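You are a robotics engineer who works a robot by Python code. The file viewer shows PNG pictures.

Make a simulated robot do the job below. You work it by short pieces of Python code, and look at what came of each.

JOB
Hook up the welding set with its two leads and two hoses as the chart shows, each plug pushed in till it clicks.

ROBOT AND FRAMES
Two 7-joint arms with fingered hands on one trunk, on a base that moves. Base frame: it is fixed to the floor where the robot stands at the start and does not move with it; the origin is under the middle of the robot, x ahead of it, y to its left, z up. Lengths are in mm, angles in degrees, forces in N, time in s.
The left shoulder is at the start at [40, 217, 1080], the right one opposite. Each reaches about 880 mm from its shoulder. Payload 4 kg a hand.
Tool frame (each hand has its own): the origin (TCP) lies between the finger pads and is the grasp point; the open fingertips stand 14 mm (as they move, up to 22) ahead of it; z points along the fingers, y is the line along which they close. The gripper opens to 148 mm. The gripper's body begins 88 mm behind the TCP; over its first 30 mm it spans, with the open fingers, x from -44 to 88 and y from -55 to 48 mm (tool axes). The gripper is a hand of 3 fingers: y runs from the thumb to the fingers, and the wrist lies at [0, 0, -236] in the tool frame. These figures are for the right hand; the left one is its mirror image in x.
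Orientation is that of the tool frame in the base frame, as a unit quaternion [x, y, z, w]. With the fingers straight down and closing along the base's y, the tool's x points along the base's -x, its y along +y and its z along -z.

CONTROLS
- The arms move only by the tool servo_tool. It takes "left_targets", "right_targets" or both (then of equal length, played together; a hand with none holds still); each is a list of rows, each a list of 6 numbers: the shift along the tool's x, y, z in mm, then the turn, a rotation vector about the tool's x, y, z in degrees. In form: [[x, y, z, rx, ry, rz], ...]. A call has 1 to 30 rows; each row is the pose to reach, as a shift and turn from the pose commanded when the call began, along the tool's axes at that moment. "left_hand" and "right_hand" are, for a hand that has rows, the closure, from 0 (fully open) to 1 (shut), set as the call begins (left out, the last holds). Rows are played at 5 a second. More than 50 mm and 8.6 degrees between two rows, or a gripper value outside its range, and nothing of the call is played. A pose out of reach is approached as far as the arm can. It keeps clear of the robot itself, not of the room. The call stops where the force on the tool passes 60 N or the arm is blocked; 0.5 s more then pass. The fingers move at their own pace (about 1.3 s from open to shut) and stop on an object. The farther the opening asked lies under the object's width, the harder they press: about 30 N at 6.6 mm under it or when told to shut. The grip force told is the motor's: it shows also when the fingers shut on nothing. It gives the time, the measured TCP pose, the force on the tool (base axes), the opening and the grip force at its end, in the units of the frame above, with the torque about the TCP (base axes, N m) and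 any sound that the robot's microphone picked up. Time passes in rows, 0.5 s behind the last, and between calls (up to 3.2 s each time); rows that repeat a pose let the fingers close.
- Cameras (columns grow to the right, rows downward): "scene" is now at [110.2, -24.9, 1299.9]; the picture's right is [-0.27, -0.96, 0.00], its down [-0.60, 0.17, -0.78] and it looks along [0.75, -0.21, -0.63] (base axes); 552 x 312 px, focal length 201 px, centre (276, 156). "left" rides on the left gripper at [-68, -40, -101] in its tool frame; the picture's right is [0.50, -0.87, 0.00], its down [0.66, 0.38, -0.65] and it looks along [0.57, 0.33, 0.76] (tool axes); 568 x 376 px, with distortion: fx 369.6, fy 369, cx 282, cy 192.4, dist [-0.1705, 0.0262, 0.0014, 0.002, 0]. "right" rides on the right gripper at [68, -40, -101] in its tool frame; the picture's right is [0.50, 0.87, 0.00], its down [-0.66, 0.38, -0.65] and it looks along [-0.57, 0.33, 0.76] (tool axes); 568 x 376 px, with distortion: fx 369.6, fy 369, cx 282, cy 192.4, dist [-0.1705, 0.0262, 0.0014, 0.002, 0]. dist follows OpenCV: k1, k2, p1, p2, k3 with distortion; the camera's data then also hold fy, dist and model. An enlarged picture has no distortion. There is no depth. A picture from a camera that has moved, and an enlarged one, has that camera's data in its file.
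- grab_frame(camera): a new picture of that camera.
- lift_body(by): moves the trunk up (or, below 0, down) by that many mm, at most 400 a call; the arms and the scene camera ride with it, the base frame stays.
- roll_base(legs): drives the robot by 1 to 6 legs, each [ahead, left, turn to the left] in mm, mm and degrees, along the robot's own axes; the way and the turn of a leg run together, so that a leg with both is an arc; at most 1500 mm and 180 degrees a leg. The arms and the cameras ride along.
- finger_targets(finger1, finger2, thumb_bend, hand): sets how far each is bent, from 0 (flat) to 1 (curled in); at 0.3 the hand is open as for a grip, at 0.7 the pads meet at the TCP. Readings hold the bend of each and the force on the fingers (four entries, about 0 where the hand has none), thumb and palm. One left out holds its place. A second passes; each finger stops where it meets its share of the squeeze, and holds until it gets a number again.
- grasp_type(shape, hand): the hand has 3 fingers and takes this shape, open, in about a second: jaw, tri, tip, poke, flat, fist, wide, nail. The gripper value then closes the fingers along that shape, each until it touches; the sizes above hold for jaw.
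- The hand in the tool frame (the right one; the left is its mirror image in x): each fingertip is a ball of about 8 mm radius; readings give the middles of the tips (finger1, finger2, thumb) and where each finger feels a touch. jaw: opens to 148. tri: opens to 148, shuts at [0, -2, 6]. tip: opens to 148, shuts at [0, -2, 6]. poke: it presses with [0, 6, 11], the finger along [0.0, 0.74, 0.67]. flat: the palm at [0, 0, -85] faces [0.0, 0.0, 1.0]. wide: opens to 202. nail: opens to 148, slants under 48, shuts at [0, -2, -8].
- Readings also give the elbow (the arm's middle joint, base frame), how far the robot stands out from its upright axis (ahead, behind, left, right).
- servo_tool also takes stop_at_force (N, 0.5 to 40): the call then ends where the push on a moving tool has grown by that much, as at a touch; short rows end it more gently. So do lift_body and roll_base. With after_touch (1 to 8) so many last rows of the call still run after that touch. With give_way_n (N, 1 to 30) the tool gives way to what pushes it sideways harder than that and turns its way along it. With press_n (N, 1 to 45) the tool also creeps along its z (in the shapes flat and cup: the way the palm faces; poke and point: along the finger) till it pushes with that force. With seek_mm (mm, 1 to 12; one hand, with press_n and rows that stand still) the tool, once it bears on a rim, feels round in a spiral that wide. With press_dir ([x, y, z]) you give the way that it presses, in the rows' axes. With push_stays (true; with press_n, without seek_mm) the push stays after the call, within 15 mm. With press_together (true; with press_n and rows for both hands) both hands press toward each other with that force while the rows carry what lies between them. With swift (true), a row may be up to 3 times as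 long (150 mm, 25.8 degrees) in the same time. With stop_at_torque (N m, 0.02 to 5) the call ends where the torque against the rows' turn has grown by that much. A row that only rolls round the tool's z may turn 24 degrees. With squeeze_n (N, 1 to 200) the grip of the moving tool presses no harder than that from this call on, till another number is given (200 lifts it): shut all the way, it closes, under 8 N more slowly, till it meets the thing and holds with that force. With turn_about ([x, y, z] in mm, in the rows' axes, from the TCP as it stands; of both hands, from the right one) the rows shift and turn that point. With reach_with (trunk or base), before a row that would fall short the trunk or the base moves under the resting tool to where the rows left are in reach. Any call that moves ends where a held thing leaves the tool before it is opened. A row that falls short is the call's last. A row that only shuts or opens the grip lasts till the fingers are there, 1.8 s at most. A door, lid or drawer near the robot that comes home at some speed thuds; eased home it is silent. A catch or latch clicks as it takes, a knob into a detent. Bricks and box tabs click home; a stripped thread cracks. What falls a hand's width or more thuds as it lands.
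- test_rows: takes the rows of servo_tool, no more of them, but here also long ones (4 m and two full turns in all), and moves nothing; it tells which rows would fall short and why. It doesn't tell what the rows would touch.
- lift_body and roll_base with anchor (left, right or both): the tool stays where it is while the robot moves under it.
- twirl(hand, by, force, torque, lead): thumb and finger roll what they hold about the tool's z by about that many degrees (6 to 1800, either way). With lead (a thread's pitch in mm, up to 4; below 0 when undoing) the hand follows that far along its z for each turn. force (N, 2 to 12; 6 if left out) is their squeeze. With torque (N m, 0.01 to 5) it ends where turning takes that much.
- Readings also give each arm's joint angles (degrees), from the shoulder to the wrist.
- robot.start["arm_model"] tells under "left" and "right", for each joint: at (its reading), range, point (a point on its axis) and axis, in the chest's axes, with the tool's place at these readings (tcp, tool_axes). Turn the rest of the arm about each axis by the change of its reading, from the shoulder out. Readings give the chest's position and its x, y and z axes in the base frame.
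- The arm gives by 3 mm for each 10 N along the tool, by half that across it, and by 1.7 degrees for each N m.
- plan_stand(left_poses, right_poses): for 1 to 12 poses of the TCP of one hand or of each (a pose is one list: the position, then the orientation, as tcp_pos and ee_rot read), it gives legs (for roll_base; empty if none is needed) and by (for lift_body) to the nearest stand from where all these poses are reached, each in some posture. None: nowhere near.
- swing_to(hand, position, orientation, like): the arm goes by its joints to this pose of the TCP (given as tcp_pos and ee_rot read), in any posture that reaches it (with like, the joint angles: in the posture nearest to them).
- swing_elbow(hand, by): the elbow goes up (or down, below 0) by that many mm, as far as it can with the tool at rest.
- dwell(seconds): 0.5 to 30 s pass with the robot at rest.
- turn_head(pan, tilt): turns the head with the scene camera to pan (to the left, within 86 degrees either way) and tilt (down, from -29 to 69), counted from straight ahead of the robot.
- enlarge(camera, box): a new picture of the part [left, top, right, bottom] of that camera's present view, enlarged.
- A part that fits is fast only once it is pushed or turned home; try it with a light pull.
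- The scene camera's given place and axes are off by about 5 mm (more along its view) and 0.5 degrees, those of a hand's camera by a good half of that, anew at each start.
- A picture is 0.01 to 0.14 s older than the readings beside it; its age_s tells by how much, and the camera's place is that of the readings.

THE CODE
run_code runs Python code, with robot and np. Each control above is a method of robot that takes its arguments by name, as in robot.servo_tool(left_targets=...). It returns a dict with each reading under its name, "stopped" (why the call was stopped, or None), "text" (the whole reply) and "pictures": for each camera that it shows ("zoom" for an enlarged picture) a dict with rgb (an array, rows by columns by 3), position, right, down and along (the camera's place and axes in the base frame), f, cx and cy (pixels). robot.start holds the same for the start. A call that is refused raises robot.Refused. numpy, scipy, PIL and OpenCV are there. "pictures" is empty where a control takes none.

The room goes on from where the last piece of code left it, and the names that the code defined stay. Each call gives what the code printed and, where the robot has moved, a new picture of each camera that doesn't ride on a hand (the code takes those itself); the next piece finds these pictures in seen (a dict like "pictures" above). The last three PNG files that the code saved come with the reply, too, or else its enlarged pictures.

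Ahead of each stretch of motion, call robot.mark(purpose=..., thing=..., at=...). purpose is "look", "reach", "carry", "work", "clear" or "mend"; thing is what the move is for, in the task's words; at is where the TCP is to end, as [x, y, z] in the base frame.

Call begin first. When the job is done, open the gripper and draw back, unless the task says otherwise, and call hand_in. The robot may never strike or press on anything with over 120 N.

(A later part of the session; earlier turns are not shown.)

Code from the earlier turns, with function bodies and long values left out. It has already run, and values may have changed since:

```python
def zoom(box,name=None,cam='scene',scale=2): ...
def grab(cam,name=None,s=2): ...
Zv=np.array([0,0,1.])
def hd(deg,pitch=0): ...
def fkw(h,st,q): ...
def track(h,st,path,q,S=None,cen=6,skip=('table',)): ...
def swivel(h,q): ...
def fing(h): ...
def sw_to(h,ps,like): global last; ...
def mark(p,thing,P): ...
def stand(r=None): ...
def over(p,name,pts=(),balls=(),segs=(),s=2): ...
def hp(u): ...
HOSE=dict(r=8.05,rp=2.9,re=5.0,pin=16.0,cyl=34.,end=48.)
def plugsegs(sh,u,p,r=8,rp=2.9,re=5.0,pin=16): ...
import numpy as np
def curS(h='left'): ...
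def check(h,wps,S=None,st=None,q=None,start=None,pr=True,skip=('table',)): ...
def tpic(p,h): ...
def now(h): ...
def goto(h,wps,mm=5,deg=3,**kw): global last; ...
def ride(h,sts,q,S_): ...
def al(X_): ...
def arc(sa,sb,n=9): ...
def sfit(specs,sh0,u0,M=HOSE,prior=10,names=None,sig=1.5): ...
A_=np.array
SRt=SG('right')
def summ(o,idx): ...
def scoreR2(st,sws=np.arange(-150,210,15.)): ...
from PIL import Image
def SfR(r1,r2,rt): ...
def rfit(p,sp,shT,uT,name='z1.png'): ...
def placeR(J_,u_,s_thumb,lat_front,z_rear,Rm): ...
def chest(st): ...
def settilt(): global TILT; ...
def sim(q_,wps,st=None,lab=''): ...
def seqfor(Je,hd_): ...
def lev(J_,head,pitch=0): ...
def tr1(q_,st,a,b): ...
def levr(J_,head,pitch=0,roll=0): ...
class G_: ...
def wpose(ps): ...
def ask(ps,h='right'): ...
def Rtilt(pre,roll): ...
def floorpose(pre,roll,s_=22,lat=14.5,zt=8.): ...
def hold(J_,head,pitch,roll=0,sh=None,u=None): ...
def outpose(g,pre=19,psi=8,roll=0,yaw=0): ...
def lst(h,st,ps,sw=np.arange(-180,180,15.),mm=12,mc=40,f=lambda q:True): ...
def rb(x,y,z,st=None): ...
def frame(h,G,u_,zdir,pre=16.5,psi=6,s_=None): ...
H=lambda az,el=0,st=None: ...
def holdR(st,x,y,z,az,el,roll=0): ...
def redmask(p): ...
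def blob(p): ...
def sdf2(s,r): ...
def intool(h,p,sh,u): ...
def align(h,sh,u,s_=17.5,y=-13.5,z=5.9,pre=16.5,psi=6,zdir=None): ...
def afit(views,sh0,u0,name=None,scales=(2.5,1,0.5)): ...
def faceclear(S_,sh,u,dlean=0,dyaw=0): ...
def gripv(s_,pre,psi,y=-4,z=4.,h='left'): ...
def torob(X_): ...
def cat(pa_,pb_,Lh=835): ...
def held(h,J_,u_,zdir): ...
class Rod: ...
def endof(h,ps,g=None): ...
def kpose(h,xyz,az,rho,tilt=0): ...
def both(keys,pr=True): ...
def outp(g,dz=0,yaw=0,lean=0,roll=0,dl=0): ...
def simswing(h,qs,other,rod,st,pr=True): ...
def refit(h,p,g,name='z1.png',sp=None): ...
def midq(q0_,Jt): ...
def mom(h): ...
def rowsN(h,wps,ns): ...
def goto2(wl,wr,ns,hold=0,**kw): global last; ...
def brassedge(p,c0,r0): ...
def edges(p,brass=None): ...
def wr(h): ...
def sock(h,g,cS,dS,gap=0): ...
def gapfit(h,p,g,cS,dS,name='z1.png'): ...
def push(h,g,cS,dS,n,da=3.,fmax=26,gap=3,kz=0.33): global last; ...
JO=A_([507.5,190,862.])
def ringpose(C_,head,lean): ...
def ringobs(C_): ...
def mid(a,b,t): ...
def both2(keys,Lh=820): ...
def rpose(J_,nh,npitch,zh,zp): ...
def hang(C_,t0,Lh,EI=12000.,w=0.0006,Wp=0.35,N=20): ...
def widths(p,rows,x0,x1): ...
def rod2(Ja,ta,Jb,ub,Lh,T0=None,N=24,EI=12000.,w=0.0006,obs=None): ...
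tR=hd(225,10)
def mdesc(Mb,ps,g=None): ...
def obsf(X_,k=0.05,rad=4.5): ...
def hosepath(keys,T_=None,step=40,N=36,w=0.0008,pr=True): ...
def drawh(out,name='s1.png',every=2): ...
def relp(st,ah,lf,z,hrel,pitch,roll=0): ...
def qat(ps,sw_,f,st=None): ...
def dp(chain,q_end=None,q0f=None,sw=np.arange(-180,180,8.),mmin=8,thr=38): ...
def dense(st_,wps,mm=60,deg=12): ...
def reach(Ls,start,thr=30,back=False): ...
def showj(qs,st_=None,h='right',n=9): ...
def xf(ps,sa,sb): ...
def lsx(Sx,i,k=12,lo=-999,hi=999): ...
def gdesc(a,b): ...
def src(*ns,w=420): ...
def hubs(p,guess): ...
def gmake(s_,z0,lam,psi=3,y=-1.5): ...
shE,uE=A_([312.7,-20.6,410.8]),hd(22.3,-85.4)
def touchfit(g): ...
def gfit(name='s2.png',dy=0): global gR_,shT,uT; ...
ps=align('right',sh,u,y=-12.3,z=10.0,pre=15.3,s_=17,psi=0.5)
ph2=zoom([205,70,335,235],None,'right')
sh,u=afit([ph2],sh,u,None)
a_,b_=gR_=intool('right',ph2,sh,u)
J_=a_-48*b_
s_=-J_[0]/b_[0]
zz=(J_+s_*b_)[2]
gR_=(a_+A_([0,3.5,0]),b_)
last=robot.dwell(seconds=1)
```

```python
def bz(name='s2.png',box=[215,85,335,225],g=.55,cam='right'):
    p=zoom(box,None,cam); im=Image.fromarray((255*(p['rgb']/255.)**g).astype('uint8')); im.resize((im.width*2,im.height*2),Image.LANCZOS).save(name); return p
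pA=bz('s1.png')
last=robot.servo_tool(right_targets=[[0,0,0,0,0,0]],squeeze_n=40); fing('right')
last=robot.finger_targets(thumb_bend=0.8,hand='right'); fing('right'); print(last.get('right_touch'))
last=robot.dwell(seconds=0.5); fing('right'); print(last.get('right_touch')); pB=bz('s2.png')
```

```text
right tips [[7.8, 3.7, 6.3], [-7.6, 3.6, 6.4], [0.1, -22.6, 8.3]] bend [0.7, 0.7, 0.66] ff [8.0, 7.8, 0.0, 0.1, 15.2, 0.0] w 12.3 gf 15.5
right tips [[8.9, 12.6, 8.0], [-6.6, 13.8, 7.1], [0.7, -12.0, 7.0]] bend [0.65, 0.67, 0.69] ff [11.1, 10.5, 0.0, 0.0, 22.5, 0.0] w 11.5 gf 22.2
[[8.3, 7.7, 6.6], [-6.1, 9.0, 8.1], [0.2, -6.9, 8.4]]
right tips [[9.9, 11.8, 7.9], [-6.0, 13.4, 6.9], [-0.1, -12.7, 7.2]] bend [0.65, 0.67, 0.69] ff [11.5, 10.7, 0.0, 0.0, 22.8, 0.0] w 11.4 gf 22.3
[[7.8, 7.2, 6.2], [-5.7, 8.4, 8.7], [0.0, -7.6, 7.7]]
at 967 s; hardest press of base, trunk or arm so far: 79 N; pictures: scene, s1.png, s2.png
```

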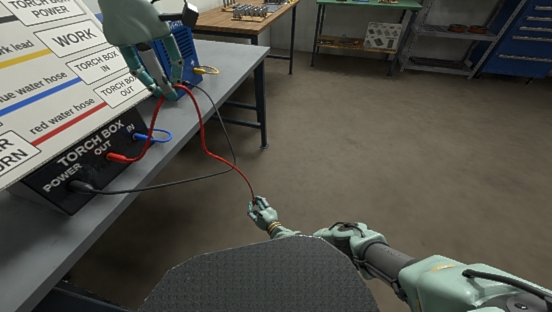

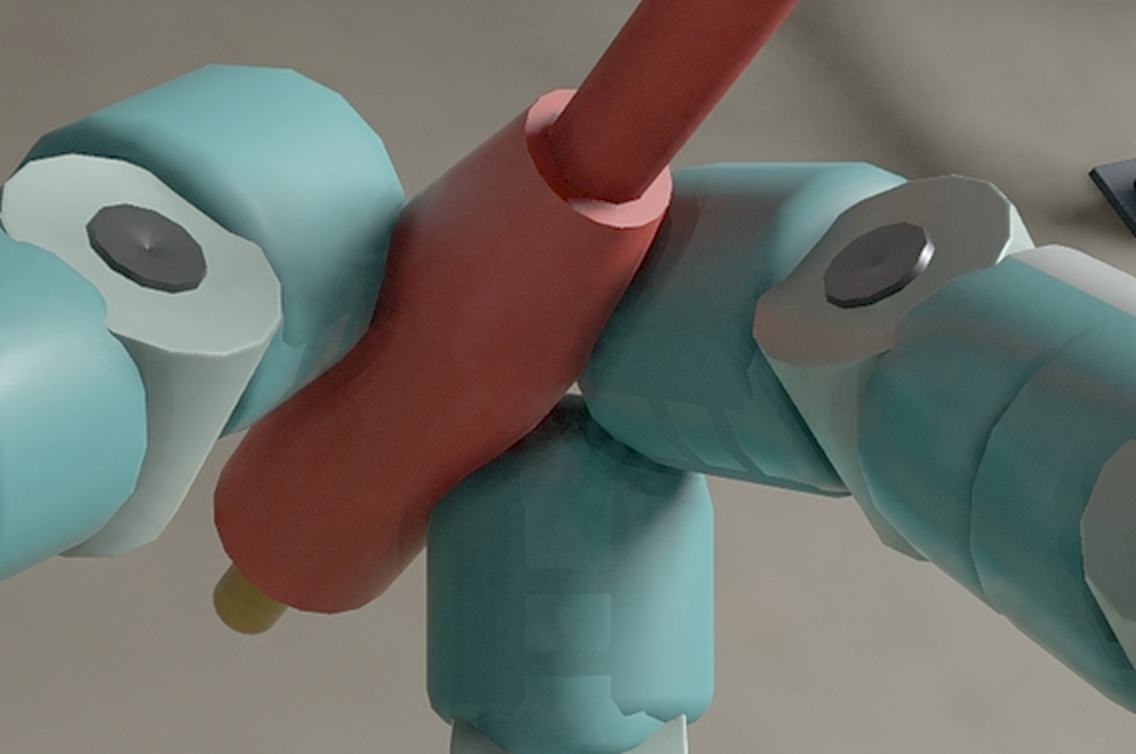

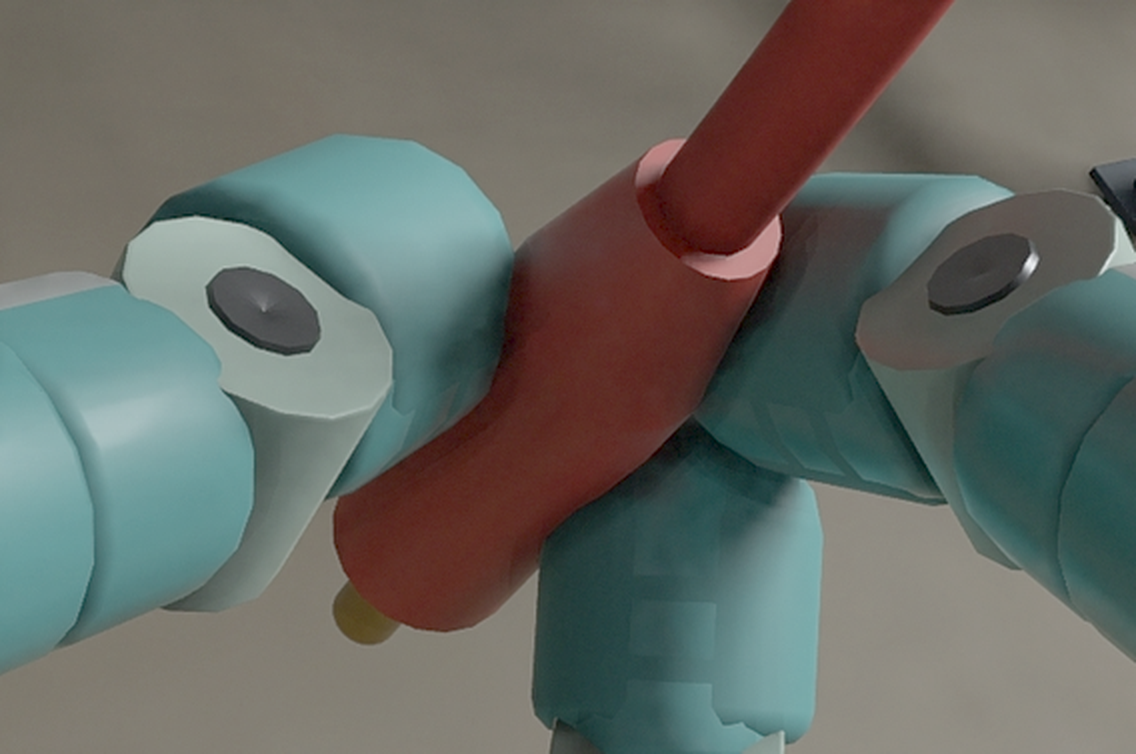

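```python
spA=dict(body=[(470,160),(410,199),(214,500),(225,545),(258,588),(295,608),(330,613),(362,606),(385,586),(424,533),(245,437),(640,268)],
 rear=[(562,89),(532,105),(525,132),(539,170),(570,205),(605,225),(635,228),(660,215),(671,185)],pin=[(231,566),(213,593),(222,621),(250,634),(272,626),(285,608)])
spB=dict(body=[(580,203),(522,244),(333,520),(342,563),(372,605),(410,626),(445,632),(478,624),(500,603),(535,558),(750,308)],
 rear=[(672,138),(643,155),(636,180),(650,220),(680,256),(715,277),(745,280),(770,266),(781,235)],pin=[(350,580),(333,605),(340,632),(368,645),(388,638),(400,622)])
def hf(p,sp,g,name='s2.png'):
    P_,R_=tpic(p,'right'); a,b=sfit([(p,sp)],P_+R_@g[0],R_@g[1],HOSE,names=[name] if name else None); return intool('right',p,a,b)
gA=hf(pA,spA,(a_+A_([0,5,0]),b_),None); gR_=hf(pB,spB,(a_+A_([0,13,0]),b_)); shT,uT=gR_; touchfit(gR_)
SRg=curS('right'); print(faceclear(SRg,shT-A_([-1.5,1,2.5]),uT),faceclear(SRg,shT,uT))
```

```text
res px [-5, 1, -1, -2, 0, 1, 0, 0, -3, -10, -1, 1, 0, 0, 0, 0, 1, -1, 12, 3, 2, 0, 0, 2, 2, 0, 10] sd [0.3, 0.4, 0.6, 0.3, 0.1]
sh [308.7 -24.2 411. ] (2.2, -84.5) J [304.  -24.4 458.8] | tool: s 18.0 y -7.5 z 10.5 yaw 0.2 prelean 17.3
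res px [-1, -1, 0, -1, 1, 0, 1, 0, -3, -10, -1, -1, -1, 1, 0, 1, -1, 8, 4, 3, 1, 0, 3, 3, 1, 11] sd [0.3, 0.4, 0.6, 0.3, 0.1]
sh [303.9 -32.5 411.6] (330.7, -82.9) J [298.7 -29.6 459.3] | tool: s 19.1 y 0.6 z 11.1 yaw -2.3 prelean 20.2
[(np.float64(10.4), [-0.4, 6.9, -1.9], np.float64(7.2)), (np.float64(23.9), [-1.2, 7.6, -4.0], np.float64(8.7)), (np.float64(17.7), [-1.4, -8.2, -2.9], np.float64(8.8))]
(np.float64(-0.2), 11, array([-35.,  20., -38.,  10.])) (np.float64(2.1), 11, array([-35.,  20., -38.,  10.]))
at 967 s; hardest press of base, trunk or arm so far: 79 N; pictures: s2.png
```

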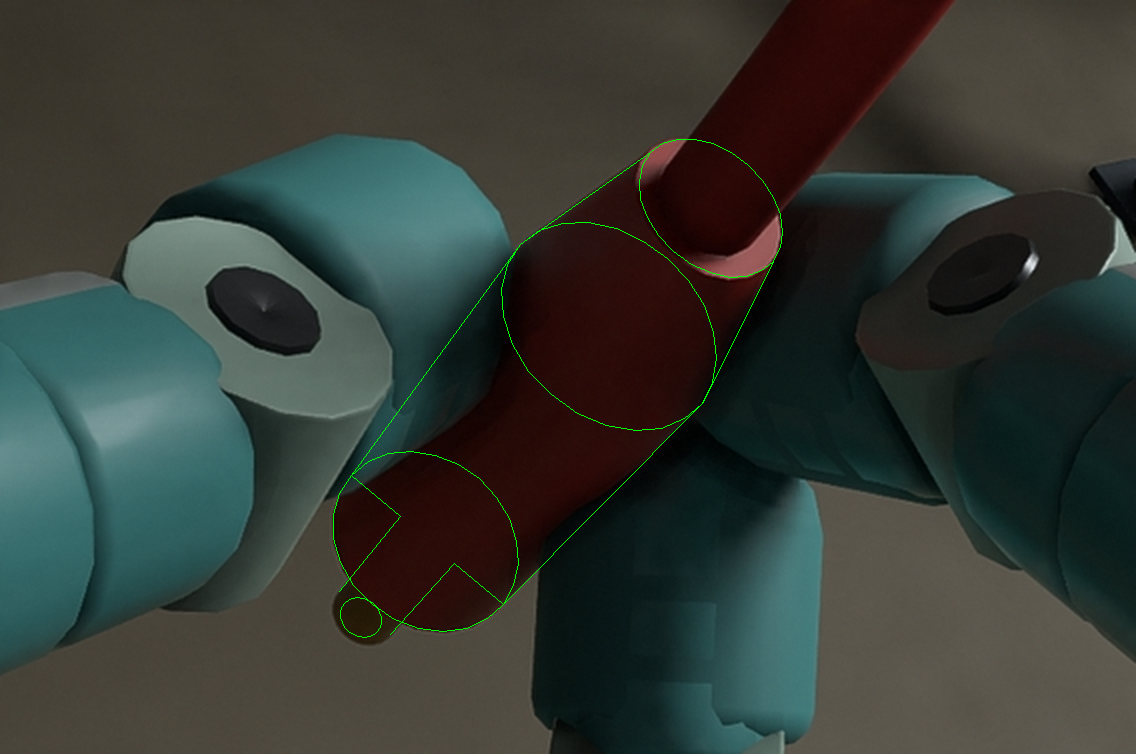

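```python
settilt(); P0,R0=now('right'); J0,u0,z0=endof('right',(P0,R0)); print(J0.round(0),hp(u0),hp(z0))
K1=rpose((225,-80,515),232,-45,-40,0); K2=rpose((130,-120,620),232,0,-42,-10)
o=check('right',[K1,K2],skip=()); q2=o['q'][-1]
PL,RL=now('left'); Lw=[(PL+A_([-18,2,-40.]),RL),(PL+A_([-45,5,-95.]),RL)]
o2=check('left',Lw,skip=())
T_=None
for ps,rg in (((P0,R0),PL),(mid((P0,R0),K1,.5),PL-A_([9,0,20])),(K1,Lw[0][0]),(mid(K1,K2,.5),PL-A_([30,0,70])),(K2,Lw[1][0])):
    J_,u_,_=endof('right',ps); X_,Mb,Fb,T_=rod2(rg+A_([0,-10,5.]),tR,J_,u_,640,T_,w=.0008); print(J_.round(0),mdesc(Mb,ps),Fb.round(1),X_[12].round(0))
X2,M2,F2,T2=rod2(JO,hd(180),J_,u_,865,w=.0008,N=36,obs=obsf); print('free',mdesc(M2,K2),F2.round(1),X2[::6].round(0).tolist())
```

```text
[299. -30. 459.] (330.6, -82.9) (319.1, 6.9)
check {'err': 0.3, 'arm': (411.8, 'table', 12, 2), 'hand': (313.8, 'table', 32, 1), 'marg': 34} [  51.   44. -102.   98.  116.   75.  -81.] sw 103
check {'err': 0.3, 'arm': (77.7, 'board', 6, 7), 'hand': (167.1, 'board', 11, 3), 'marg': 24} [ 113.   25.  -94.   96. -102.  108. -131.] sw 99
[299. -30. 459.] (-4, -7) [-0.   0.1  1. ] [284.  -2. 779.]
[262. -54. 488.] (7, 50) [-0.2 -0.2 -0.4] [238. -31. 803.]
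[225. -80. 515.] (22, 66) [-0.3 -0.3 -0.8] [205. -32. 815.]
[179. -99. 568.] (80, 3) [-0.3 -0.4 -0.8] [145.  71. 791.]
[ 130. -120.  620.] (68, -32) [-0.3 -0.5 -0.7] [126. 106. 762.]
free (13, -87) [-0.2 -0.3 -0.5] [[508.0, 190.0, 862.0], [383.0, 230.0, 812.0], [310.0, 280.0, 700.0], [261.0, 252.0, 571.0], [224.0, 128.0, 521.0], [193.0, -3.0, 572.0], [130.0, -120.0, 619.0]]
at 967 s; hardest press of base, trunk or arm so far: 79 N; pictures: none, as the robot has not moved
```

```python
K1=rpose((185,-115,535),230,-42,-40,0); K2=rpose((40,-200,670),228,0,-44,-10)
o=check('right',[K1,K2],skip=()); q2=o['q'][-1]
Lw=[(PL+A_([-25,0,-25.]),RL),(PL+A_([-55,0,-70.]),RL)]; o2=check('left',Lw,skip=())
T_=None
for ps,rg in (((P0,R0),PL),(mid((P0,R0),K1,.5),PL-A_([12,0,12])),(K1,Lw[0][0]),(mid(K1,K2,.5),PL-A_([40,0,48])),(K2,Lw[1][0])):
    J_,u_,_=endof('right',ps); X_,Mb,Fb,T_=rod2(rg+A_([0,-10,5.]),tR,J_,u_,640,T_,w=.0008); print(J_.round(0),round(np.linalg.norm(J_-rg)),mdesc(Mb,ps),Fb.round(1),X_[12].round(0))
X2,M2,F2,T2=rod2(JO,hd(180),J_,u_,865,w=.0008,N=36,obs=obsf); print('free',mdesc(M2,K2),F2.round(1))
if o['ok'] and o2['ok']:
    mark('carry','red water hose plug to COOLER RETURN',K2[0])
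    goto2(Lw,[K1,K2],[14,15])
    pC_=bz('s2.png'); over(pC_,'s2.png',segs=plugsegs(tpic(pC_,'right')[0]+tpic(pC_,'right')[1]@shT,tpic(pC_,'right')[1]@uT,pC_,8.05,2.9,5.0,16)); ps_=grab('scene','s1.png',2)
```

```text
check {'err': 0.3, 'arm': (414.2, 'table', 12, 0), 'hand': (315.3, 'table', 32, 0), 'marg': 35} [  59.   56. -103.   97.  121.   63.  -71.] sw 111
check {'err': 0.2, 'arm': (96.6, 'board', 6, 6), 'hand': (174.5, 'board', 11, 0), 'marg': 23} [ 116.   22.  -93.   93. -101.  110. -133.] sw 100
[299. -30. 459.] 591 (-4, -7) [-0.   0.1  1. ] [284.  -2. 779.]
[242. -72. 498.] 563 (7, 46) [-0.2 -0.2 -0.4] [232. -36. 813.]
[ 185. -115.  535.] 547 (15, 58) [-0.3 -0.4 -0.8] [198. -48. 834.]
[ 113. -157.  603.] 515 (69, -1) [-0.4 -0.5 -0.9] [123.  34. 822.]
[  40. -200.  670.] 511 (49, -43) [-0.5 -0.6 -0.7] [108.  51. 783.]
free (13, -80) [-0.3 -0.3 -0.4]
left stop None t 973.7 P [310.6 122.3 953.3] F [ 0.1 -0.5 -1. ] T [ 0. -0.  0.] q [ 116.   23.  -93.   94. -100.  110. -132.] sw 100 elbow [ 496.  360. 1155.] 
  >> right_touch: [[8.7, 5.9, 8.4], [-3.8, 7.0, 8.4], [0.8, -9.4, 8.9]]
  >> left joints allow a turn about the tool's z of: [40.0, -330.0]
  >> right joints allow a turn about the tool's z of: [310.0, -110.0]
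  >> hardest press of base, trunk or arm so far: 79 N
  >> stops so far: 2
left tips [[-2.3, 8.1, 4.6], [11.9, 7.3, 8.6], [0.0, -6.8, 5.4]] bend [0.71, 0.66, 0.69] ff [0.1, 0.0, 0.0, 0.0, 0.1, 0.1] w 0.1 gf 0.0
right tips [[11.6, 10.3, 8.4], [-3.9, 10.3, 5.9], [-0.3, -13.8, 7.7]] bend [0.66, 0.69, 0.69] ff [10.7, 12.6, 0.0, 0.0, 23.3, 0.1] w 11.4 gf 23.5
at 974 s; hardest press of base, trunk or arm so far: 79 N; pictures: scene, s2.png, s1.png
```

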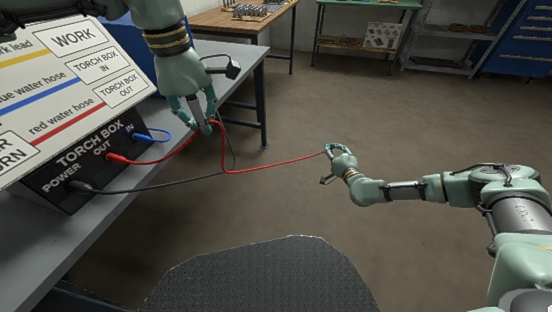

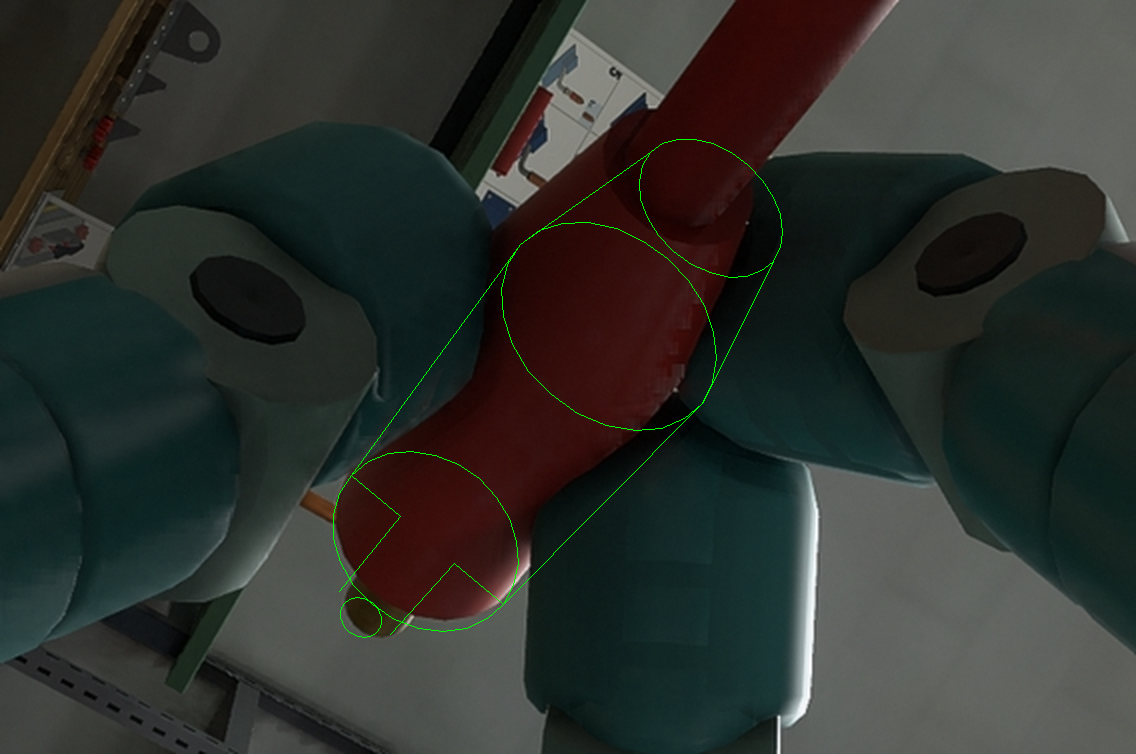

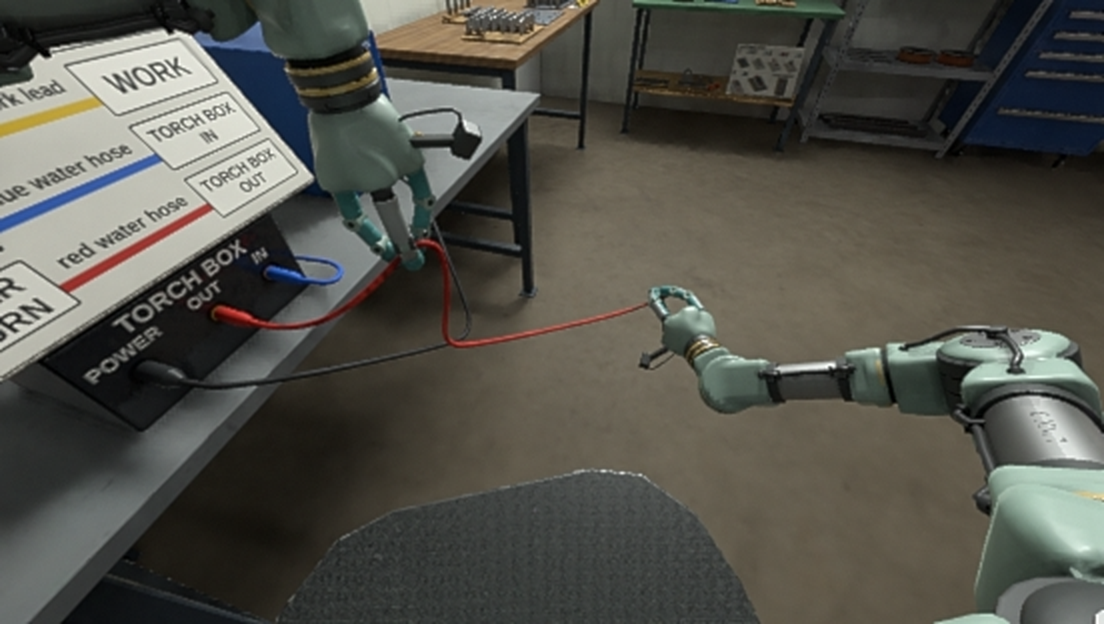

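```python
mark('clear','red water hose',now('left')[0])
last=robot.finger_targets(hand='left',finger1=0.58,finger2=0.58,thumb_bend=0.42); fing('left'); fing('right')
ps_=grab('scene','s1.png',2); pl_=grab('left','s3.png',1); pC_=bz('s2.png')
```

```text
left tips [[-27.6, 15.2, 5.9], [28.4, 15.8, 6.5], [-0.2, -59.2, 7.0]] bend [0.57, 0.57, 0.44] ff [0.1, 0.0, 0.0, 0.0, 0.0, 0.0] w 64.7 gf 0.0
right tips [[10.9, 9.1, 8.2], [-3.9, 10.3, 5.9], [-0.3, -13.8, 7.7]] bend [0.66, 0.69, 0.69] ff [10.8, 12.2, 0.0, 0.0, 23.3, 0.1] w 11.3 gf 23.4
at 976 s; hardest press of base, trunk or arm so far: 79 N; pictures: scene, s1.png, s3.png, s2.png
```

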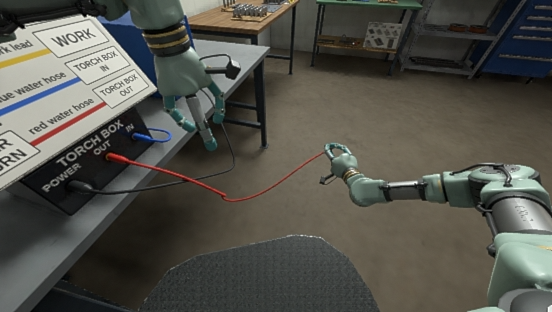

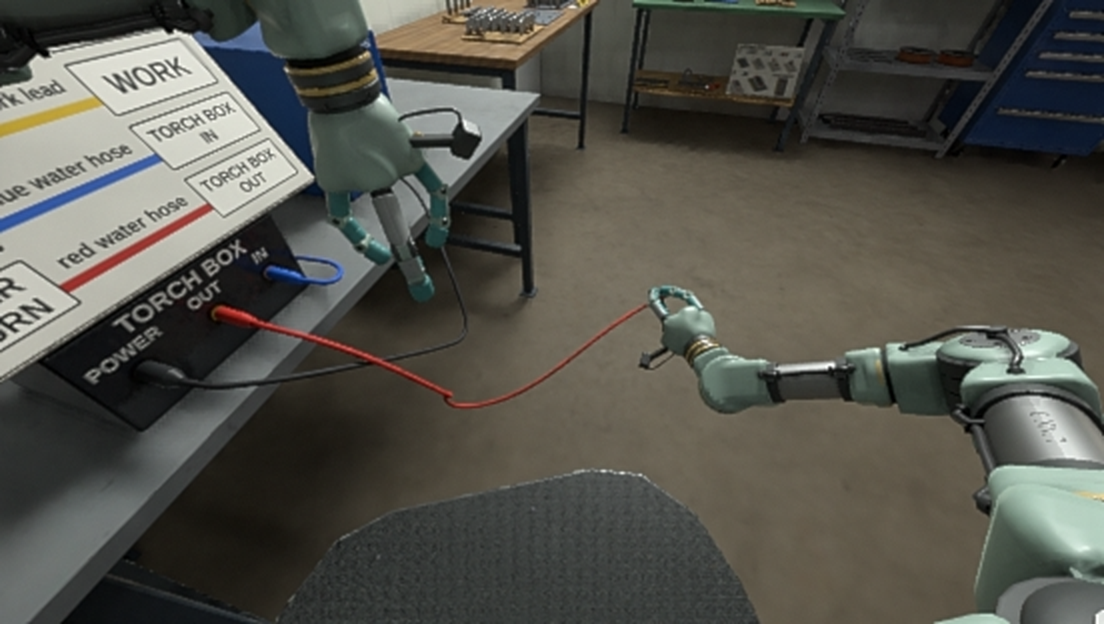

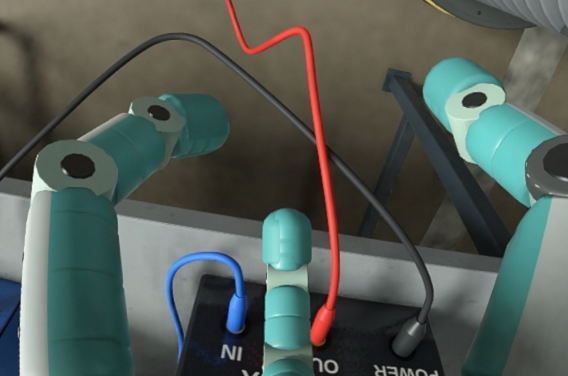

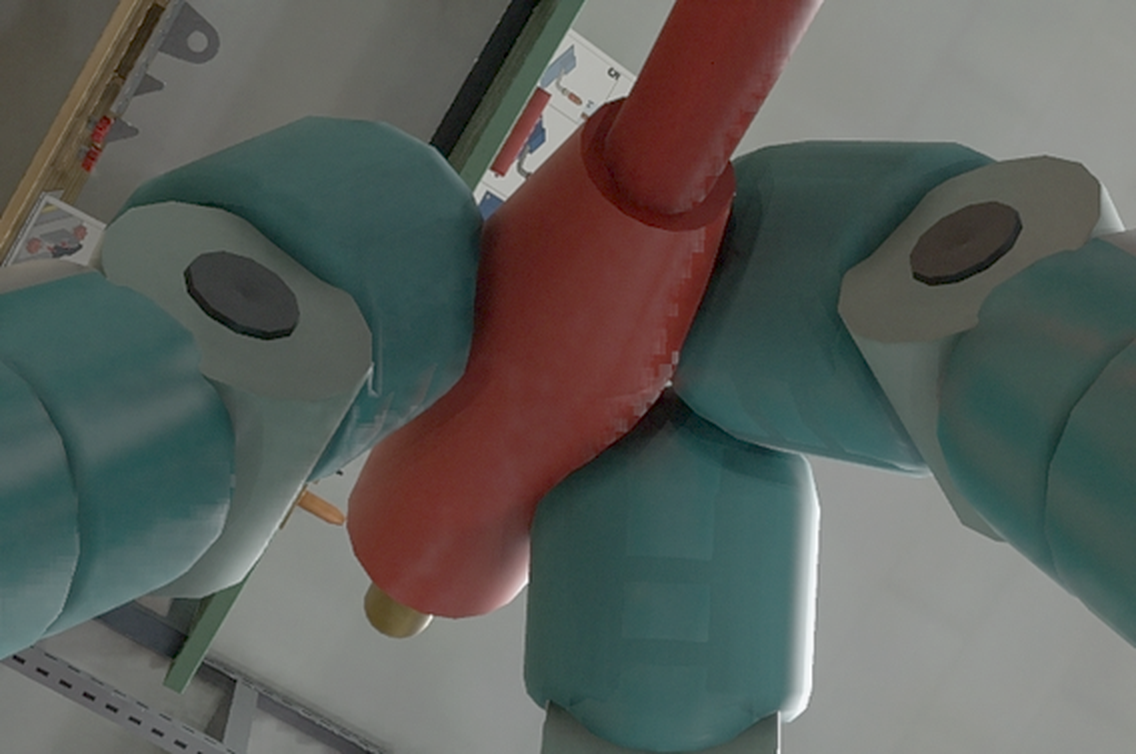

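```python
sp=dict(body=[(560,150),(520,187),(347,520),(355,560),(380,592),(420,611),(460,617),(495,609),(522,588),(358,478)],
 rear=[(620,98),(595,108),(580,138),(590,175),(620,208),(660,228),(700,229),(727,212),(735,185)],pin=[(364,605),(375,630),(400,638),(420,631)])
gR_=hf(pC_,sp,gR_); shT,uT=gR_; SRg=curS('right'); print(faceclear(SRg,shT-A_([-1.5,1,2.5]),uT)); mom('right')
st=stand(); stU=(*st[:3],1330.); q2=A_(last['right_joint angles'])
for J_,hh,pp,zh,zp in (((40,-200,670),228,0,-44,-10),((40,-170,700),235,25,-40,-10),((40,-150,1000),235,25,-40,-10),((40,-150,1000),245,45,-35,-10),((40,-100,1000),290,50,-20,-30),((60,-60,980),330,40,-25,-40),((60,-40,960),352,28,-34,-41)):
    ps=rpose(J_,hh,pp,zh,zp); X2,M2,F2,T2=rod2(JO,hd(180),A_(J_,float),hd(hh,pp),865,T2,w=.0008,N=36,obs=obsf); print(J_,hh,pp,mdesc(M2,ps),F2.round(1))
```

```text
res px [-3, -1, -1, 2, 3, -1, -1, -1, 0, -1, -1, 0, -1, 0, 20, 3, 3, 1, 1, 0, 1, 1, 1] sd [0.2, 0.8, 0.1, 0.3, 0.1]
sh [  12.1 -235.1  669.5] (229.0, 5.8) J [  43.4 -199.   664.7] | tool: s 20.2 y -1.4 z 12.1 yaw -8.5 prelean 20.3
(np.float64(-1.2), 11, array([-33.,  19., -38.,  10.]))
right F [-0.   0.2 -0.3] M tool [ 23. -12. -15.]
(40, -200, 670) 228 0 (13, -80) [-0.3 -0.3 -0.4]
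(40, -170, 700) 235 25 (9, -54) [-0.2 -0.2 -0.4]
(40, -150, 1000) 235 25 (17, -87) [-0.3 -0.2 -0.3]
(40, -150, 1000) 245 45 (11, -57) [-0.3 -0.2 -0.3]
(40, -100, 1000) 290 50 (-16, -25) [-0.2 -0.1 -0.3]
(60, -60, 980) 330 40 (-45, 13) [-0.1 -0.1 -0.2]
(60, -40, 960) 352 28 (-57, 54) [ 0.  -0.1 -0.2]
at 976 s; hardest press of base, trunk or arm so far: 79 N; pictures: s2.png
```

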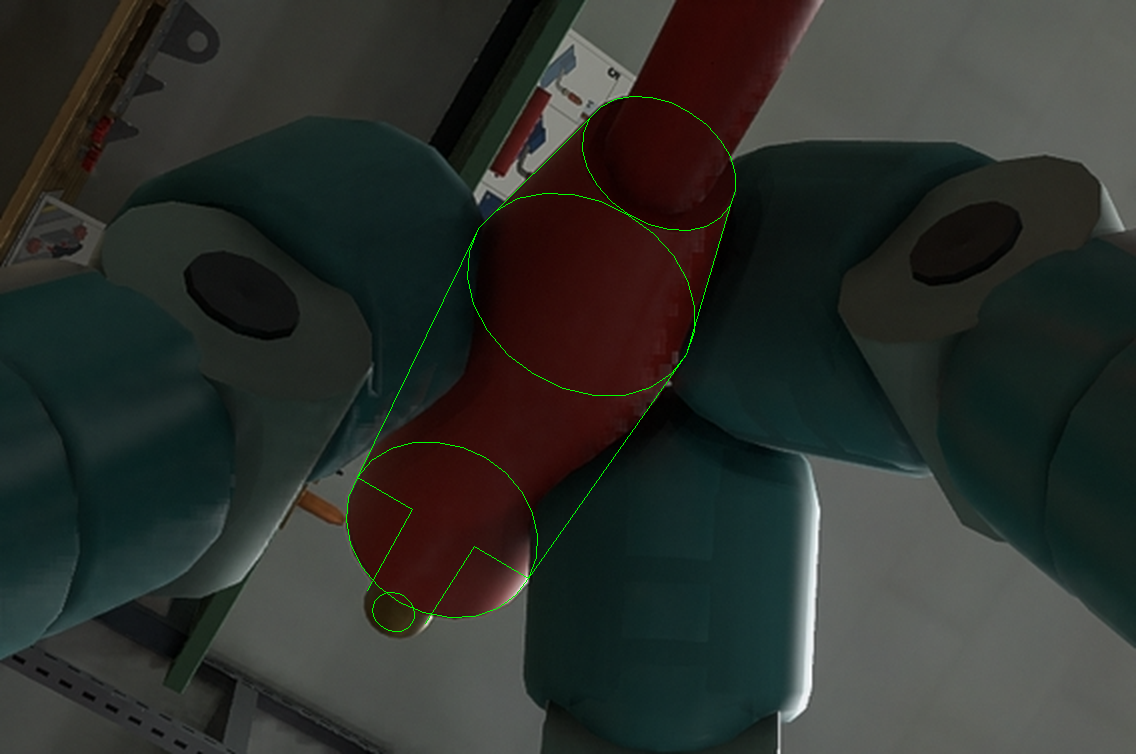

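```python
shT,uT=gmake(19.5,11.5,20,-2,0)
K4=hold((60,-70,1010),-8,25,-20); K4l=(K4[0]-329*Zv,K4[1])
lst('right',st,K4l,sw=np.arange(90,125,10.),mm=5,mc=25)
q4=qat(K4l,108.,lambda q:q[5]<0 and abs(q[4])<90,st); showj([q2,q4],st,n=7)
T3=T2
for t in np.linspace(0,1,13):
    ps=fkw('right',st,q2+(q4-q2)*t); J_,u_,_=endof('right',ps); X2,M2,F2,T3=rod2(JO,hd(180),J_,u_,865,T3,w=.0008,N=36,obs=obsf); print(mdesc(M2,ps),end=' ')
print()
stV=(-20,600,0,1330.); q=q4
for s_ in arc(stU,stV,7)[1:]:
    o=track('right',s_,[K4,K4,K4],q,S=SRt,cen=0); q=o['q'][-1]; print(np.round(s_),q.round(0),round(o['err'],1),round(o['marg']),round(swivel('right',q)))
qV=q
keysC=[((60,-70,681),352,25),((60,-70,1010),352,25),((90,290,1010),352,25),((380,500,1010),352,25),((650,500,1010),352,25),((800,500,1010),352,25),((820,500,900),355,15),((950,500,900),360,15),((960,345,890),360,15)]
outC,TC=hosepath(keysC,T3); drawh(outC[8:])
```

```text
90 [51, 65, -72, 120, 50, -47, -59] m 23 c 522 table
     90 [51, 65, -72, 120, -155, 47, 96] m 9 c 522 table
     100 [69, 66, -95, 120, 41, -41, -48] m 23 c 522 table
     110 [86, 64, -117, 120, 30, -36, -34] m 23 c 522 table
     120 [99, 60, -135, 120, 16, -33, -16] m 11 c 522 table
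  0.00 [  26. -202.  672.] z [298.  -9.] u [228.  -0.] dev 0 elb [-291.   64.  884.]
  0.17 [ 100. -146.  712.] z [320.  -5.] u [252.  10.] dev 60 elb [-297.   62.  900.]
  0.33 [140. -77. 724.] z [339.  -8.] u [274.  21.] dev 76 elb [-302.   60.  915.]
  0.50 [146. -23. 712.] z [352. -18.] u [298.  29.] dev 89 elb [-309.   60.  930.]
  0.67 [127.  -2. 689.] z [355. -30.] u [320.  32.] dev 87 elb [-315.   60.  944.]
  0.83 [ 98. -21. 677.] z [346. -40.] u [339.  30.] dev 58 elb [-322.   62.  957.]
  1.00 [ 70. -68. 697.] z [327. -41.] u [352.  25.] dev 0 elb [-329.   65.  970.]
(14, -81) (18, -82) (18, -79) (15, -73) (7, -64) (-4, -51) (-17, -35) (-30, -16) (-41, 7) (-47, 32) (-45, 58) (-36, 82) (-20, 103) 
[  35.  530.  -51. 1330.] [  82.   79. -113.  123.   29.  -35.  -36.] 0.0 21 110
[  29.  547.  -41. 1330.] [  80.   93. -114.  124.   25.  -31.  -35.] 0.0 20 113
[  21.  564.  -31. 1330.] [  79.  107. -116.  124.   20.  -26.  -34.] 0.0 20 117
[   9.  578.  -21. 1330.] [  80.  120. -119.  123.   16.  -20.  -33.] 0.0 21 120
[  -4.  590.  -10. 1330.] [  80.  132. -122.  120.   13.  -14.  -34.] 0.0 15 123
[ -20.  600.   -0. 1330.] [  80.  144. -124.  116.   10.   -7.  -36.] 0.0 3 125
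[  60.  -70. 1010.] 352 25 M (-79, 35) maxM [79 79] F 0.2 low [131. 129. 736.]
[  90.  290. 1010.] 352 25 M (-71, -8) maxM [77 28] F 0.2 low [144. 226. 696.]
[ 380.  500. 1010.] 352 25 M (-41, 2) maxM [63  8] F 0.3 low [199. 313. 726.]
[ 650.  500. 1010.] 352 25 M (-42, 18) maxM [42 19] F 0.4 low [306. 389. 743.]
[ 800.  500. 1010.] 352 25 M (-34, 10) maxM [43 17] F 0.4 low [380. 413. 770.]
[820. 500. 900.] 355 15 M (-52, 9) maxM [52 12] F 0.5 low [432. 441. 705.]
[950. 500. 900.] 360 15 M (-32, 18) maxM [48 18] F 0.9 low [523. 483. 763.]
[960. 345. 890.] 360 15 M (-11, 27) maxM [30 43] F 0.8 low [499. 379. 711.]
at 976 s; hardest press of base, trunk or arm so far: 79 N; pictures: s1.png
```

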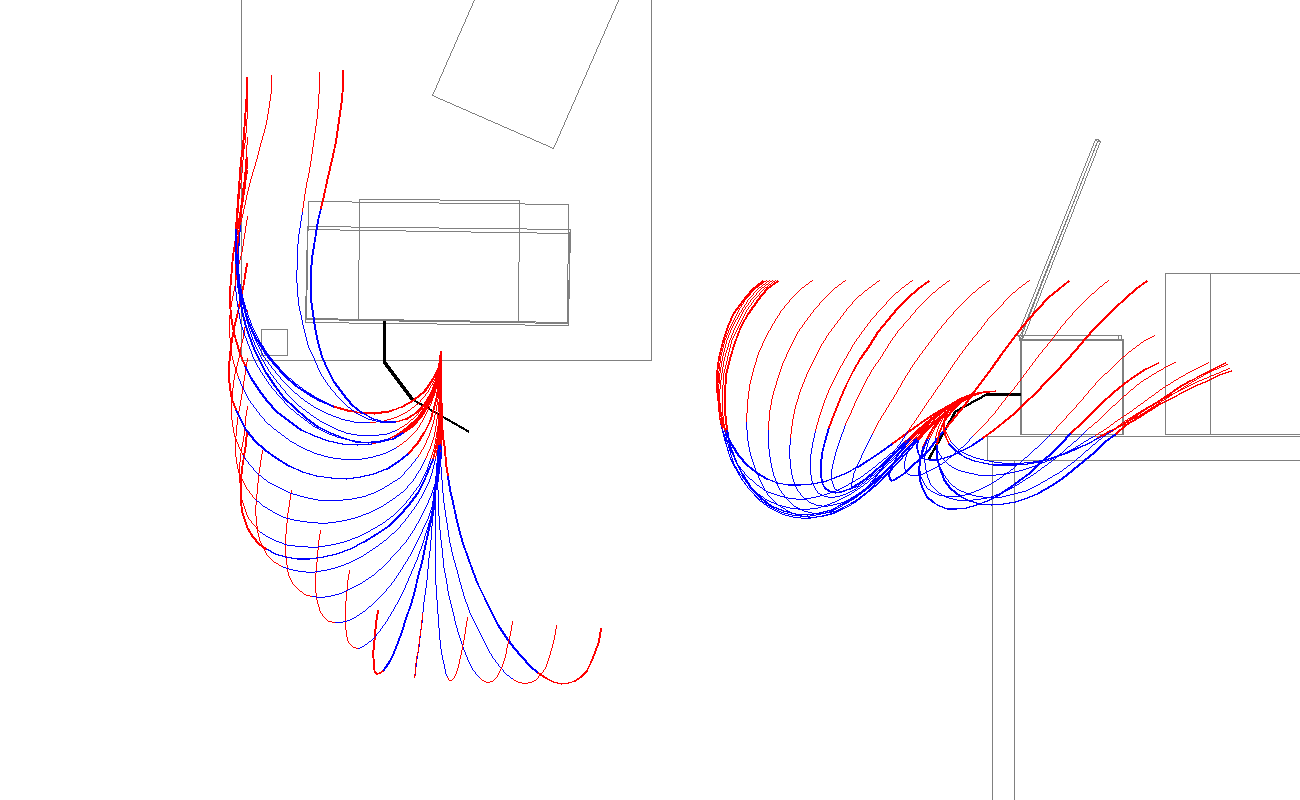

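```python
for J_,hh,pp,ro in (((60,-70,1000),20,25,-20),((60,-70,1000),20,35,0),((80,-70,980),20,30,0),((80,-70,980),20,30,-20),((80,-70,980),30,30,10),((100,-90,980),15,35,-10)):
    K4=hold(J_,hh,pp,ro)
    for sw_ in (95.,105.):
        try: q4=qat(K4,sw_,lambda q:q[5]<0 and abs(q[4])<100,stU)
        except Exception: print('none'); continue
        q=q4; mg=99; stV=(J_[0]-60,J_[1]+660,0,1330.)
        for s_ in arc(stU,stV,9)[1:]:
            o=track('right',s_,[K4,K4,K4],q,S=SRt,cen=0); q=o['q'][-1]; mg=min(mg,o['marg'])
        print(J_,hh,pp,ro,sw_,q4.round(0).astype(int).tolist(),'->',q.round(0).astype(int).tolist(),'m',mg,'sw',round(swivel('right',q)))
```

```text
none
none
none
none
none
none
none
none
none
none
none
none
at 976 s; hardest press of base, trunk or arm so far: 79 N; pictures: none, as the robot has not moved
```

```python
for J_,hh,pp,ro in (((60,-70,1000),10,25,-20),((80,-70,980),20,30,-20),((80,-70,980),20,30,-40),((60,-100,960),10,30,-30)):
    K4=hold(J_,hh,pp,ro); print(J_,hh,pp,ro,'z',hp(K4[1][:,2])); lst('right',stU,K4,sw=np.arange(75,140,15.),mm=3,mc=25)
```

```text
(60, -70, 1000) 10 25 -20 z (344.8, -41.0)
     75 [30, 60, -40, 110, 87, -52, -112] m 34 c 642 board
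     75 [30, 60, -40, 110, -120, 52, 41] m 34 c 642 board
     90 [49, 66, -68, 110, 85, -37, -110] m 34 c 642 board
     90 [49, 66, -68, 110, -114, 37, 51] m 34 c 642 board
     105 [76, 67, -103, 110, 80, -22, -106] m 34 c 642 board
     105 [76, 67, -103, 110, -111, 22, 63] m 34 c 642 board
     120 [98, 62, -133, 110, 54, -7, -81] m 13 c 642 board
     120 [98, 62, -133, 110, -130, 7, 96] m 13 c 642 board
(80, -70, 980) 20 30 -20 z (356.5, -36.4)
     75 [32, 56, -44, 99, 108, -50, -139] m 33 c 632 table
     75 [32, 56, -44, 99, -99, 50, 15] m 45 c 632 table
     90 [48, 62, -69, 99, 115, -36, -147] m 25 c 632 table
     90 [48, 62, -69, 99, -84, 36, 15] m 45 c 632 table
     105 [70, 63, -99, 99, 131, -22, -163] m 9 c 632 table
     105 [70, 63, -99, 99, -60, 22, 6] m 45 c 632 table
     120 [89, 59, -127, 99, -11, 14, -33] m 20 c 632 table
(80, -70, 980) 20 30 -40 z (337.4, -26.9)
     75 [17, 56, -36, 111, 65, -29, -124] m 33 c 620 table
     75 [17, 56, -36, 111, -129, 29, 42] m 33 c 620 table
     90 [33, 63, -60, 111, 43, -17, -100] m 33 c 620 table
     90 [33, 63, -60, 111, -145, 17, 72] m 18 c 620 table
     105 [57, 66, -93, 111, -12, -13, -39] m 33 c 620 table
     120 [80, 62, -124, 111, -46, -22, 8] m 22 c 620 table
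(60, -100, 960) 10 30 -30 z (336.2, -32.3)
     75 [21, 56, -37, 104, 75, -34, -122] m 40 c 626 table
     75 [21, 56, -37, 104, -122, 34, 40] m 40 c 626 table
     90 [36, 63, -61, 104, 66, -20, -111] m 40 c 626 table
     90 [36, 63, -61, 104, -125, 20, 59] m 39 c 626 table
     105 [59, 65, -93, 104, 27, -9, -70] m 40 c 626 table
     105 [59, 65, -93, 104, -158, 9, 105] m 6 c 626 table
     120 [80, 62, -123, 104, -45, -13, 12] m 23 c 626 table
at 976 s; hardest press of base, trunk or arm so far: 79 N; pictures: none, as the robot has not moved
```

```python
for J_,hh,pp,ro in (((60,-70,980),0,28,-30),((60,-70,980),10,28,-40),((80,-70,980),20,30,-40),((60,-60,960),10,25,-35),((60,-70,1000),15,25,-45)):
    K4=hold(J_,hh,pp,ro)
    for sw_ in (95.,105.,115.):
        try: q4=qat(K4,sw_,lambda q:q[5]<0 and abs(q[4])<100,stU)
        except Exception: print('none'); continue
        q=q4; mg=99; stV=(J_[0]-60,J_[1]+660,0,1330.)
        for s_ in arc(stU,stV,9)[1:]:
            o=track('right',s_,[K4,K4,K4],q,S=SRt,cen=0); q=o['q'][-1]; mg=min(mg,o['marg'])
        print(J_,hh,pp,ro,sw_,q4.round(0).astype(int).tolist(),'->',q.round(0).astype(int).tolist(),'m',mg,'sw',round(swivel('right',q)))
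```

```text
(60, -70, 980) 0 28 -30 95.0 [45, 65, -75, 118, 24, -37, -52] -> [9, 103, -123, 114, -36, -98, 91] m 21 sw -153
(60, -70, 980) 0 28 -30 105.0 [63, 66, -98, 118, 11, -35, -35] -> [47, 115, -144, 114, -52, -72, 73] m 3 sw -176
(60, -70, 980) 0 28 -30 115.0 [79, 63, -120, 118, -2, -36, -16] -> [80, 141, -138, 114, -71, -24, 43] m 6 sw 138
(60, -70, 980) 10 28 -40 95.0 [37, 66, -70, 117, 10, -30, -55] -> [-19, 96, -102, 112, -23, -118, 95] m 23 sw -142
(60, -70, 980) 10 28 -40 105.0 [55, 67, -93, 117, -6, -31, -34] -> [25, 100, -139, 112, -34, -106, 85] m 8 sw -152
(60, -70, 980) 10 28 -40 115.0 [73, 65, -116, 117, -18, -35, -14] -> [31, 102, -143, 112, -36, -103, 82] m 4 sw -155
(80, -70, 980) 20 30 -40 95.0 [40, 65, -71, 111, 28, -14, -84] -> [-50, 10, 78, 103, 116, -60, -169] m 3 sw 63
(80, -70, 980) 20 30 -40 105.0 [57, 66, -93, 111, -12, -13, -39] -> [-19, 94, -106, 103, -30, -122, 100] m 29 sw -139
(80, -70, 980) 20 30 -40 115.0 [73, 64, -115, 111, -40, -19, -3] -> [23, 97, -143, 103, -39, -113, 93] m 4 sw -146
(60, -60, 960) 10 25 -35 95.0 [39, 65, -71, 116, 23, -30, -67] -> [-23, 97, -98, 109, -30, -108, 92] m 24 sw -143
(60, -60, 960) 10 25 -35 105.0 [56, 66, -94, 116, 7, -29, -45] -> [18, 100, -132, 109, -39, -98, 84] m 15 sw -152
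(60, -60, 960) 10 25 -35 115.0 [73, 64, -116, 116, -9, -30, -23] -> [31, 102, -142, 109, -43, -92, 80] m 5 sw -157
(60, -70, 1000) 15 25 -45 95.0 [38, 67, -69, 120, 10, -31, -60] -> [-8, 99, -113, 114, -25, -119, 88] m 20 sw -143
(60, -70, 1000) 15 25 -45 105.0 [57, 68, -94, 120, -5, -32, -39] -> [33, 106, -143, 114, -40, -100, 74] m 4 sw -159
(60, -70, 1000) 15 25 -45 115.0 [76, 66, -118, 120, -17, -36, -20] -> [58, 127, -141, 116, -63, -55, 49] m 6 sw 166
at 976 s; hardest press of base, trunk or arm so far: 79 N; pictures: none, as the robot has not moved
```

```python
K4=hold((50,-50,975),12,25,-35); K4l=(K4[0]-329*Zv,K4[1])
q4=qat(K4l,97.,lambda q:q[5]<0 and abs(q[4])<90,st); print(q4.round(0)); showj([q2,q4],st,n=6)
T3=T2
for t in np.linspace(0,1,9):
    ps=fkw('right',st,q2+(q4-q2)*t); J_,u_,_=endof('right',ps); X2,M2,F2,T3=rod2(JO,hd(180),J_,u_,865,T3,w=.0008,N=36,obs=obsf); print(mdesc(M2,ps),end=' ')
mark('carry','red water hose plug to COOLER RETURN',K4l[0])
sw_to('right',K4l,[float(x) for x in q4]); fing('right')
pC_=bz('s2.png'); ps_=grab('scene','s1.png',2)
```

```text
[ 40.  68. -72. 119.  26. -28. -70.]
  0.00 [  26. -202.  672.] z [298.  -9.] u [228.  -0.] dev 0 elb [-291.   64.  884.]
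  0.20 [  97. -132.  704.] z [321.  -4.] u [253.  15.] dev 67 elb [-308.   75.  879.]
  0.40 [129. -54. 709.] z [340.  -6.] u [279.  33.] dev 86 elb [-324.   86.  877.]
  0.60 [126.  -3. 688.] z [350. -16.] u [314.  46.] dev 83 elb [-339.   97.  876.]
  0.80 [ 99.   1. 661.] z [348. -28.] u [352.  42.] dev 59 elb [-354.  108.  878.]
  1.00 [ 59. -42. 660.] z [332. -34.] u [12. 25.] dev 0 elb [-369.  119.  883.]
(14, -81) (16, -77) (12, -66) (1, -47) (-15, -21) (-32, 12) (-45, 51) (-44, 98) (-7, 142) Traceback (most recent call last):
  File "code766", line 7, in <module>
    sw_to('right',K4l,[float(x) for x in q4]); fing('right')
    ~~~~~^^^^^^^^^^^^^^^^^^^^^^^^^^^^^^^^^^^^
Refused: it found no way there; nothing moved
at 976 s; hardest press of base, trunk or arm so far: 79 N; pictures: scene
```

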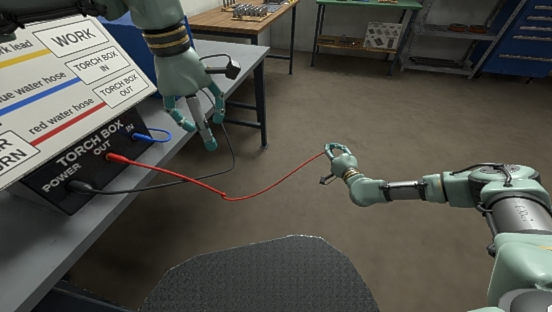

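```python
qm=q2+(q4-q2)*0.45; Km=fkw('right',st,qm); Kq=fkw('right',st,q2+(q4-q2)*0.22)
o=check('right',[Kq,Km],skip=()); print(qm.round(0))
J_,u_,_=endof('right',Km); X2,M2,F2,T3=rod2(JO,hd(180),J_,u_,865,T2,w=.0008,N=36,obs=obsf); print(J_.round(0),hp(u_),mdesc(M2,Km))
for dz in (100,200,329): X2,M2,F2,T3=rod2(JO,hd(180),J_+dz*Zv,u_,865,T3,w=.0008,N=36,obs=obsf); print(mdesc(M2,Km),end=' ')
for t in np.linspace(0.45,1,7):
    ps=fkw('right',stU,q2+(q4-q2)*t); J_,u_,_=endof('right',ps); X2,M2,F2,T3=rod2(JO,hd(180),J_,u_,865,T3,w=.0008,N=36,obs=obsf); print(mdesc(M2,ps),end=' ')
ql=A_(last['left_joint angles']); print(ride('left',[st,(*st[:3],1150),stU],ql,curS('left')))
if o['ok']:
    goto('right',[Kq,Km],mm=16,deg=5.5)
    if not last['stopped']:
        last=robot.lift_body(by=325); print(last['stopped'],np.round(stand())); fing('right')
    pC_=bz('s2.png'); ps_=grab('scene','s1.png',2)
```

```text
check {'err': 0.0, 'arm': (529.7, 'table', 12, 0), 'hand': (348.0, 'table', 0, 14), 'marg': 32} [  69.   59. -115.  107.   81.   36.  -75.] sw 116
[ 51.  61. -91. 107.  78.  23. -70.]
[138. -26. 692.] (286.5, 37.4) (-8, -32)
(2, -49) (14, -57) (21, -55) (21, -55) (6, -42) (-11, -26) (-29, -7) (-45, 17) (-57, 47) (-62, 83) [((94.7, 'board'), (178.2, 'board'), [313.0, 125.0, 956.0]), ((168.4, 'board'), (246.5, 'board'), [313.0, 125.0, 1105.0]), ((288.6, 'board'), (335.7, 'board'), [313.0, 125.0, 1285.0])]
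right stop None t 979.7 P [128.8 -35.4 704.3] F [ 1.1 -0.1  0.3] T [ 0. -0. -0.] q [  68.   60. -114.  108.   81.   35.  -75.] sw 116 elbow [-315.   66.  914.] 
  >> right_touch: [[9.3, 5.7, 8.4], [-3.0, 5.9, 7.8], [1.0, -10.3, 8.8]]
  >> right joints allow a turn about the tool's z of: [250.0, -100.0]
  >> hardest press of base, trunk or arm so far: 79 N
  >> stops so far: 2
right tips [[10.9, 9.1, 8.2], [-3.2, 10.5, 6.4], [-0.3, -13.8, 7.7]] bend [0.66, 0.7, 0.69] ff [10.6, 13.0, 0.0, 0.1, 23.0, 0.0] w 11.3 gf 23.2
None [  36.  511.  -62. 1326.]
right tips [[12.4, 9.7, 7.9], [-3.2, 10.5, 6.4], [-0.1, -15.4, 7.9]] bend [0.65, 0.7, 0.69] ff [10.5, 13.3, 0.0, 0.0, 23.2, 0.0] w 11.3 gf 23.4
at 984 s; hardest press of base, trunk or arm so far: 79 N; pictures: scene, s2.png, s1.png
```

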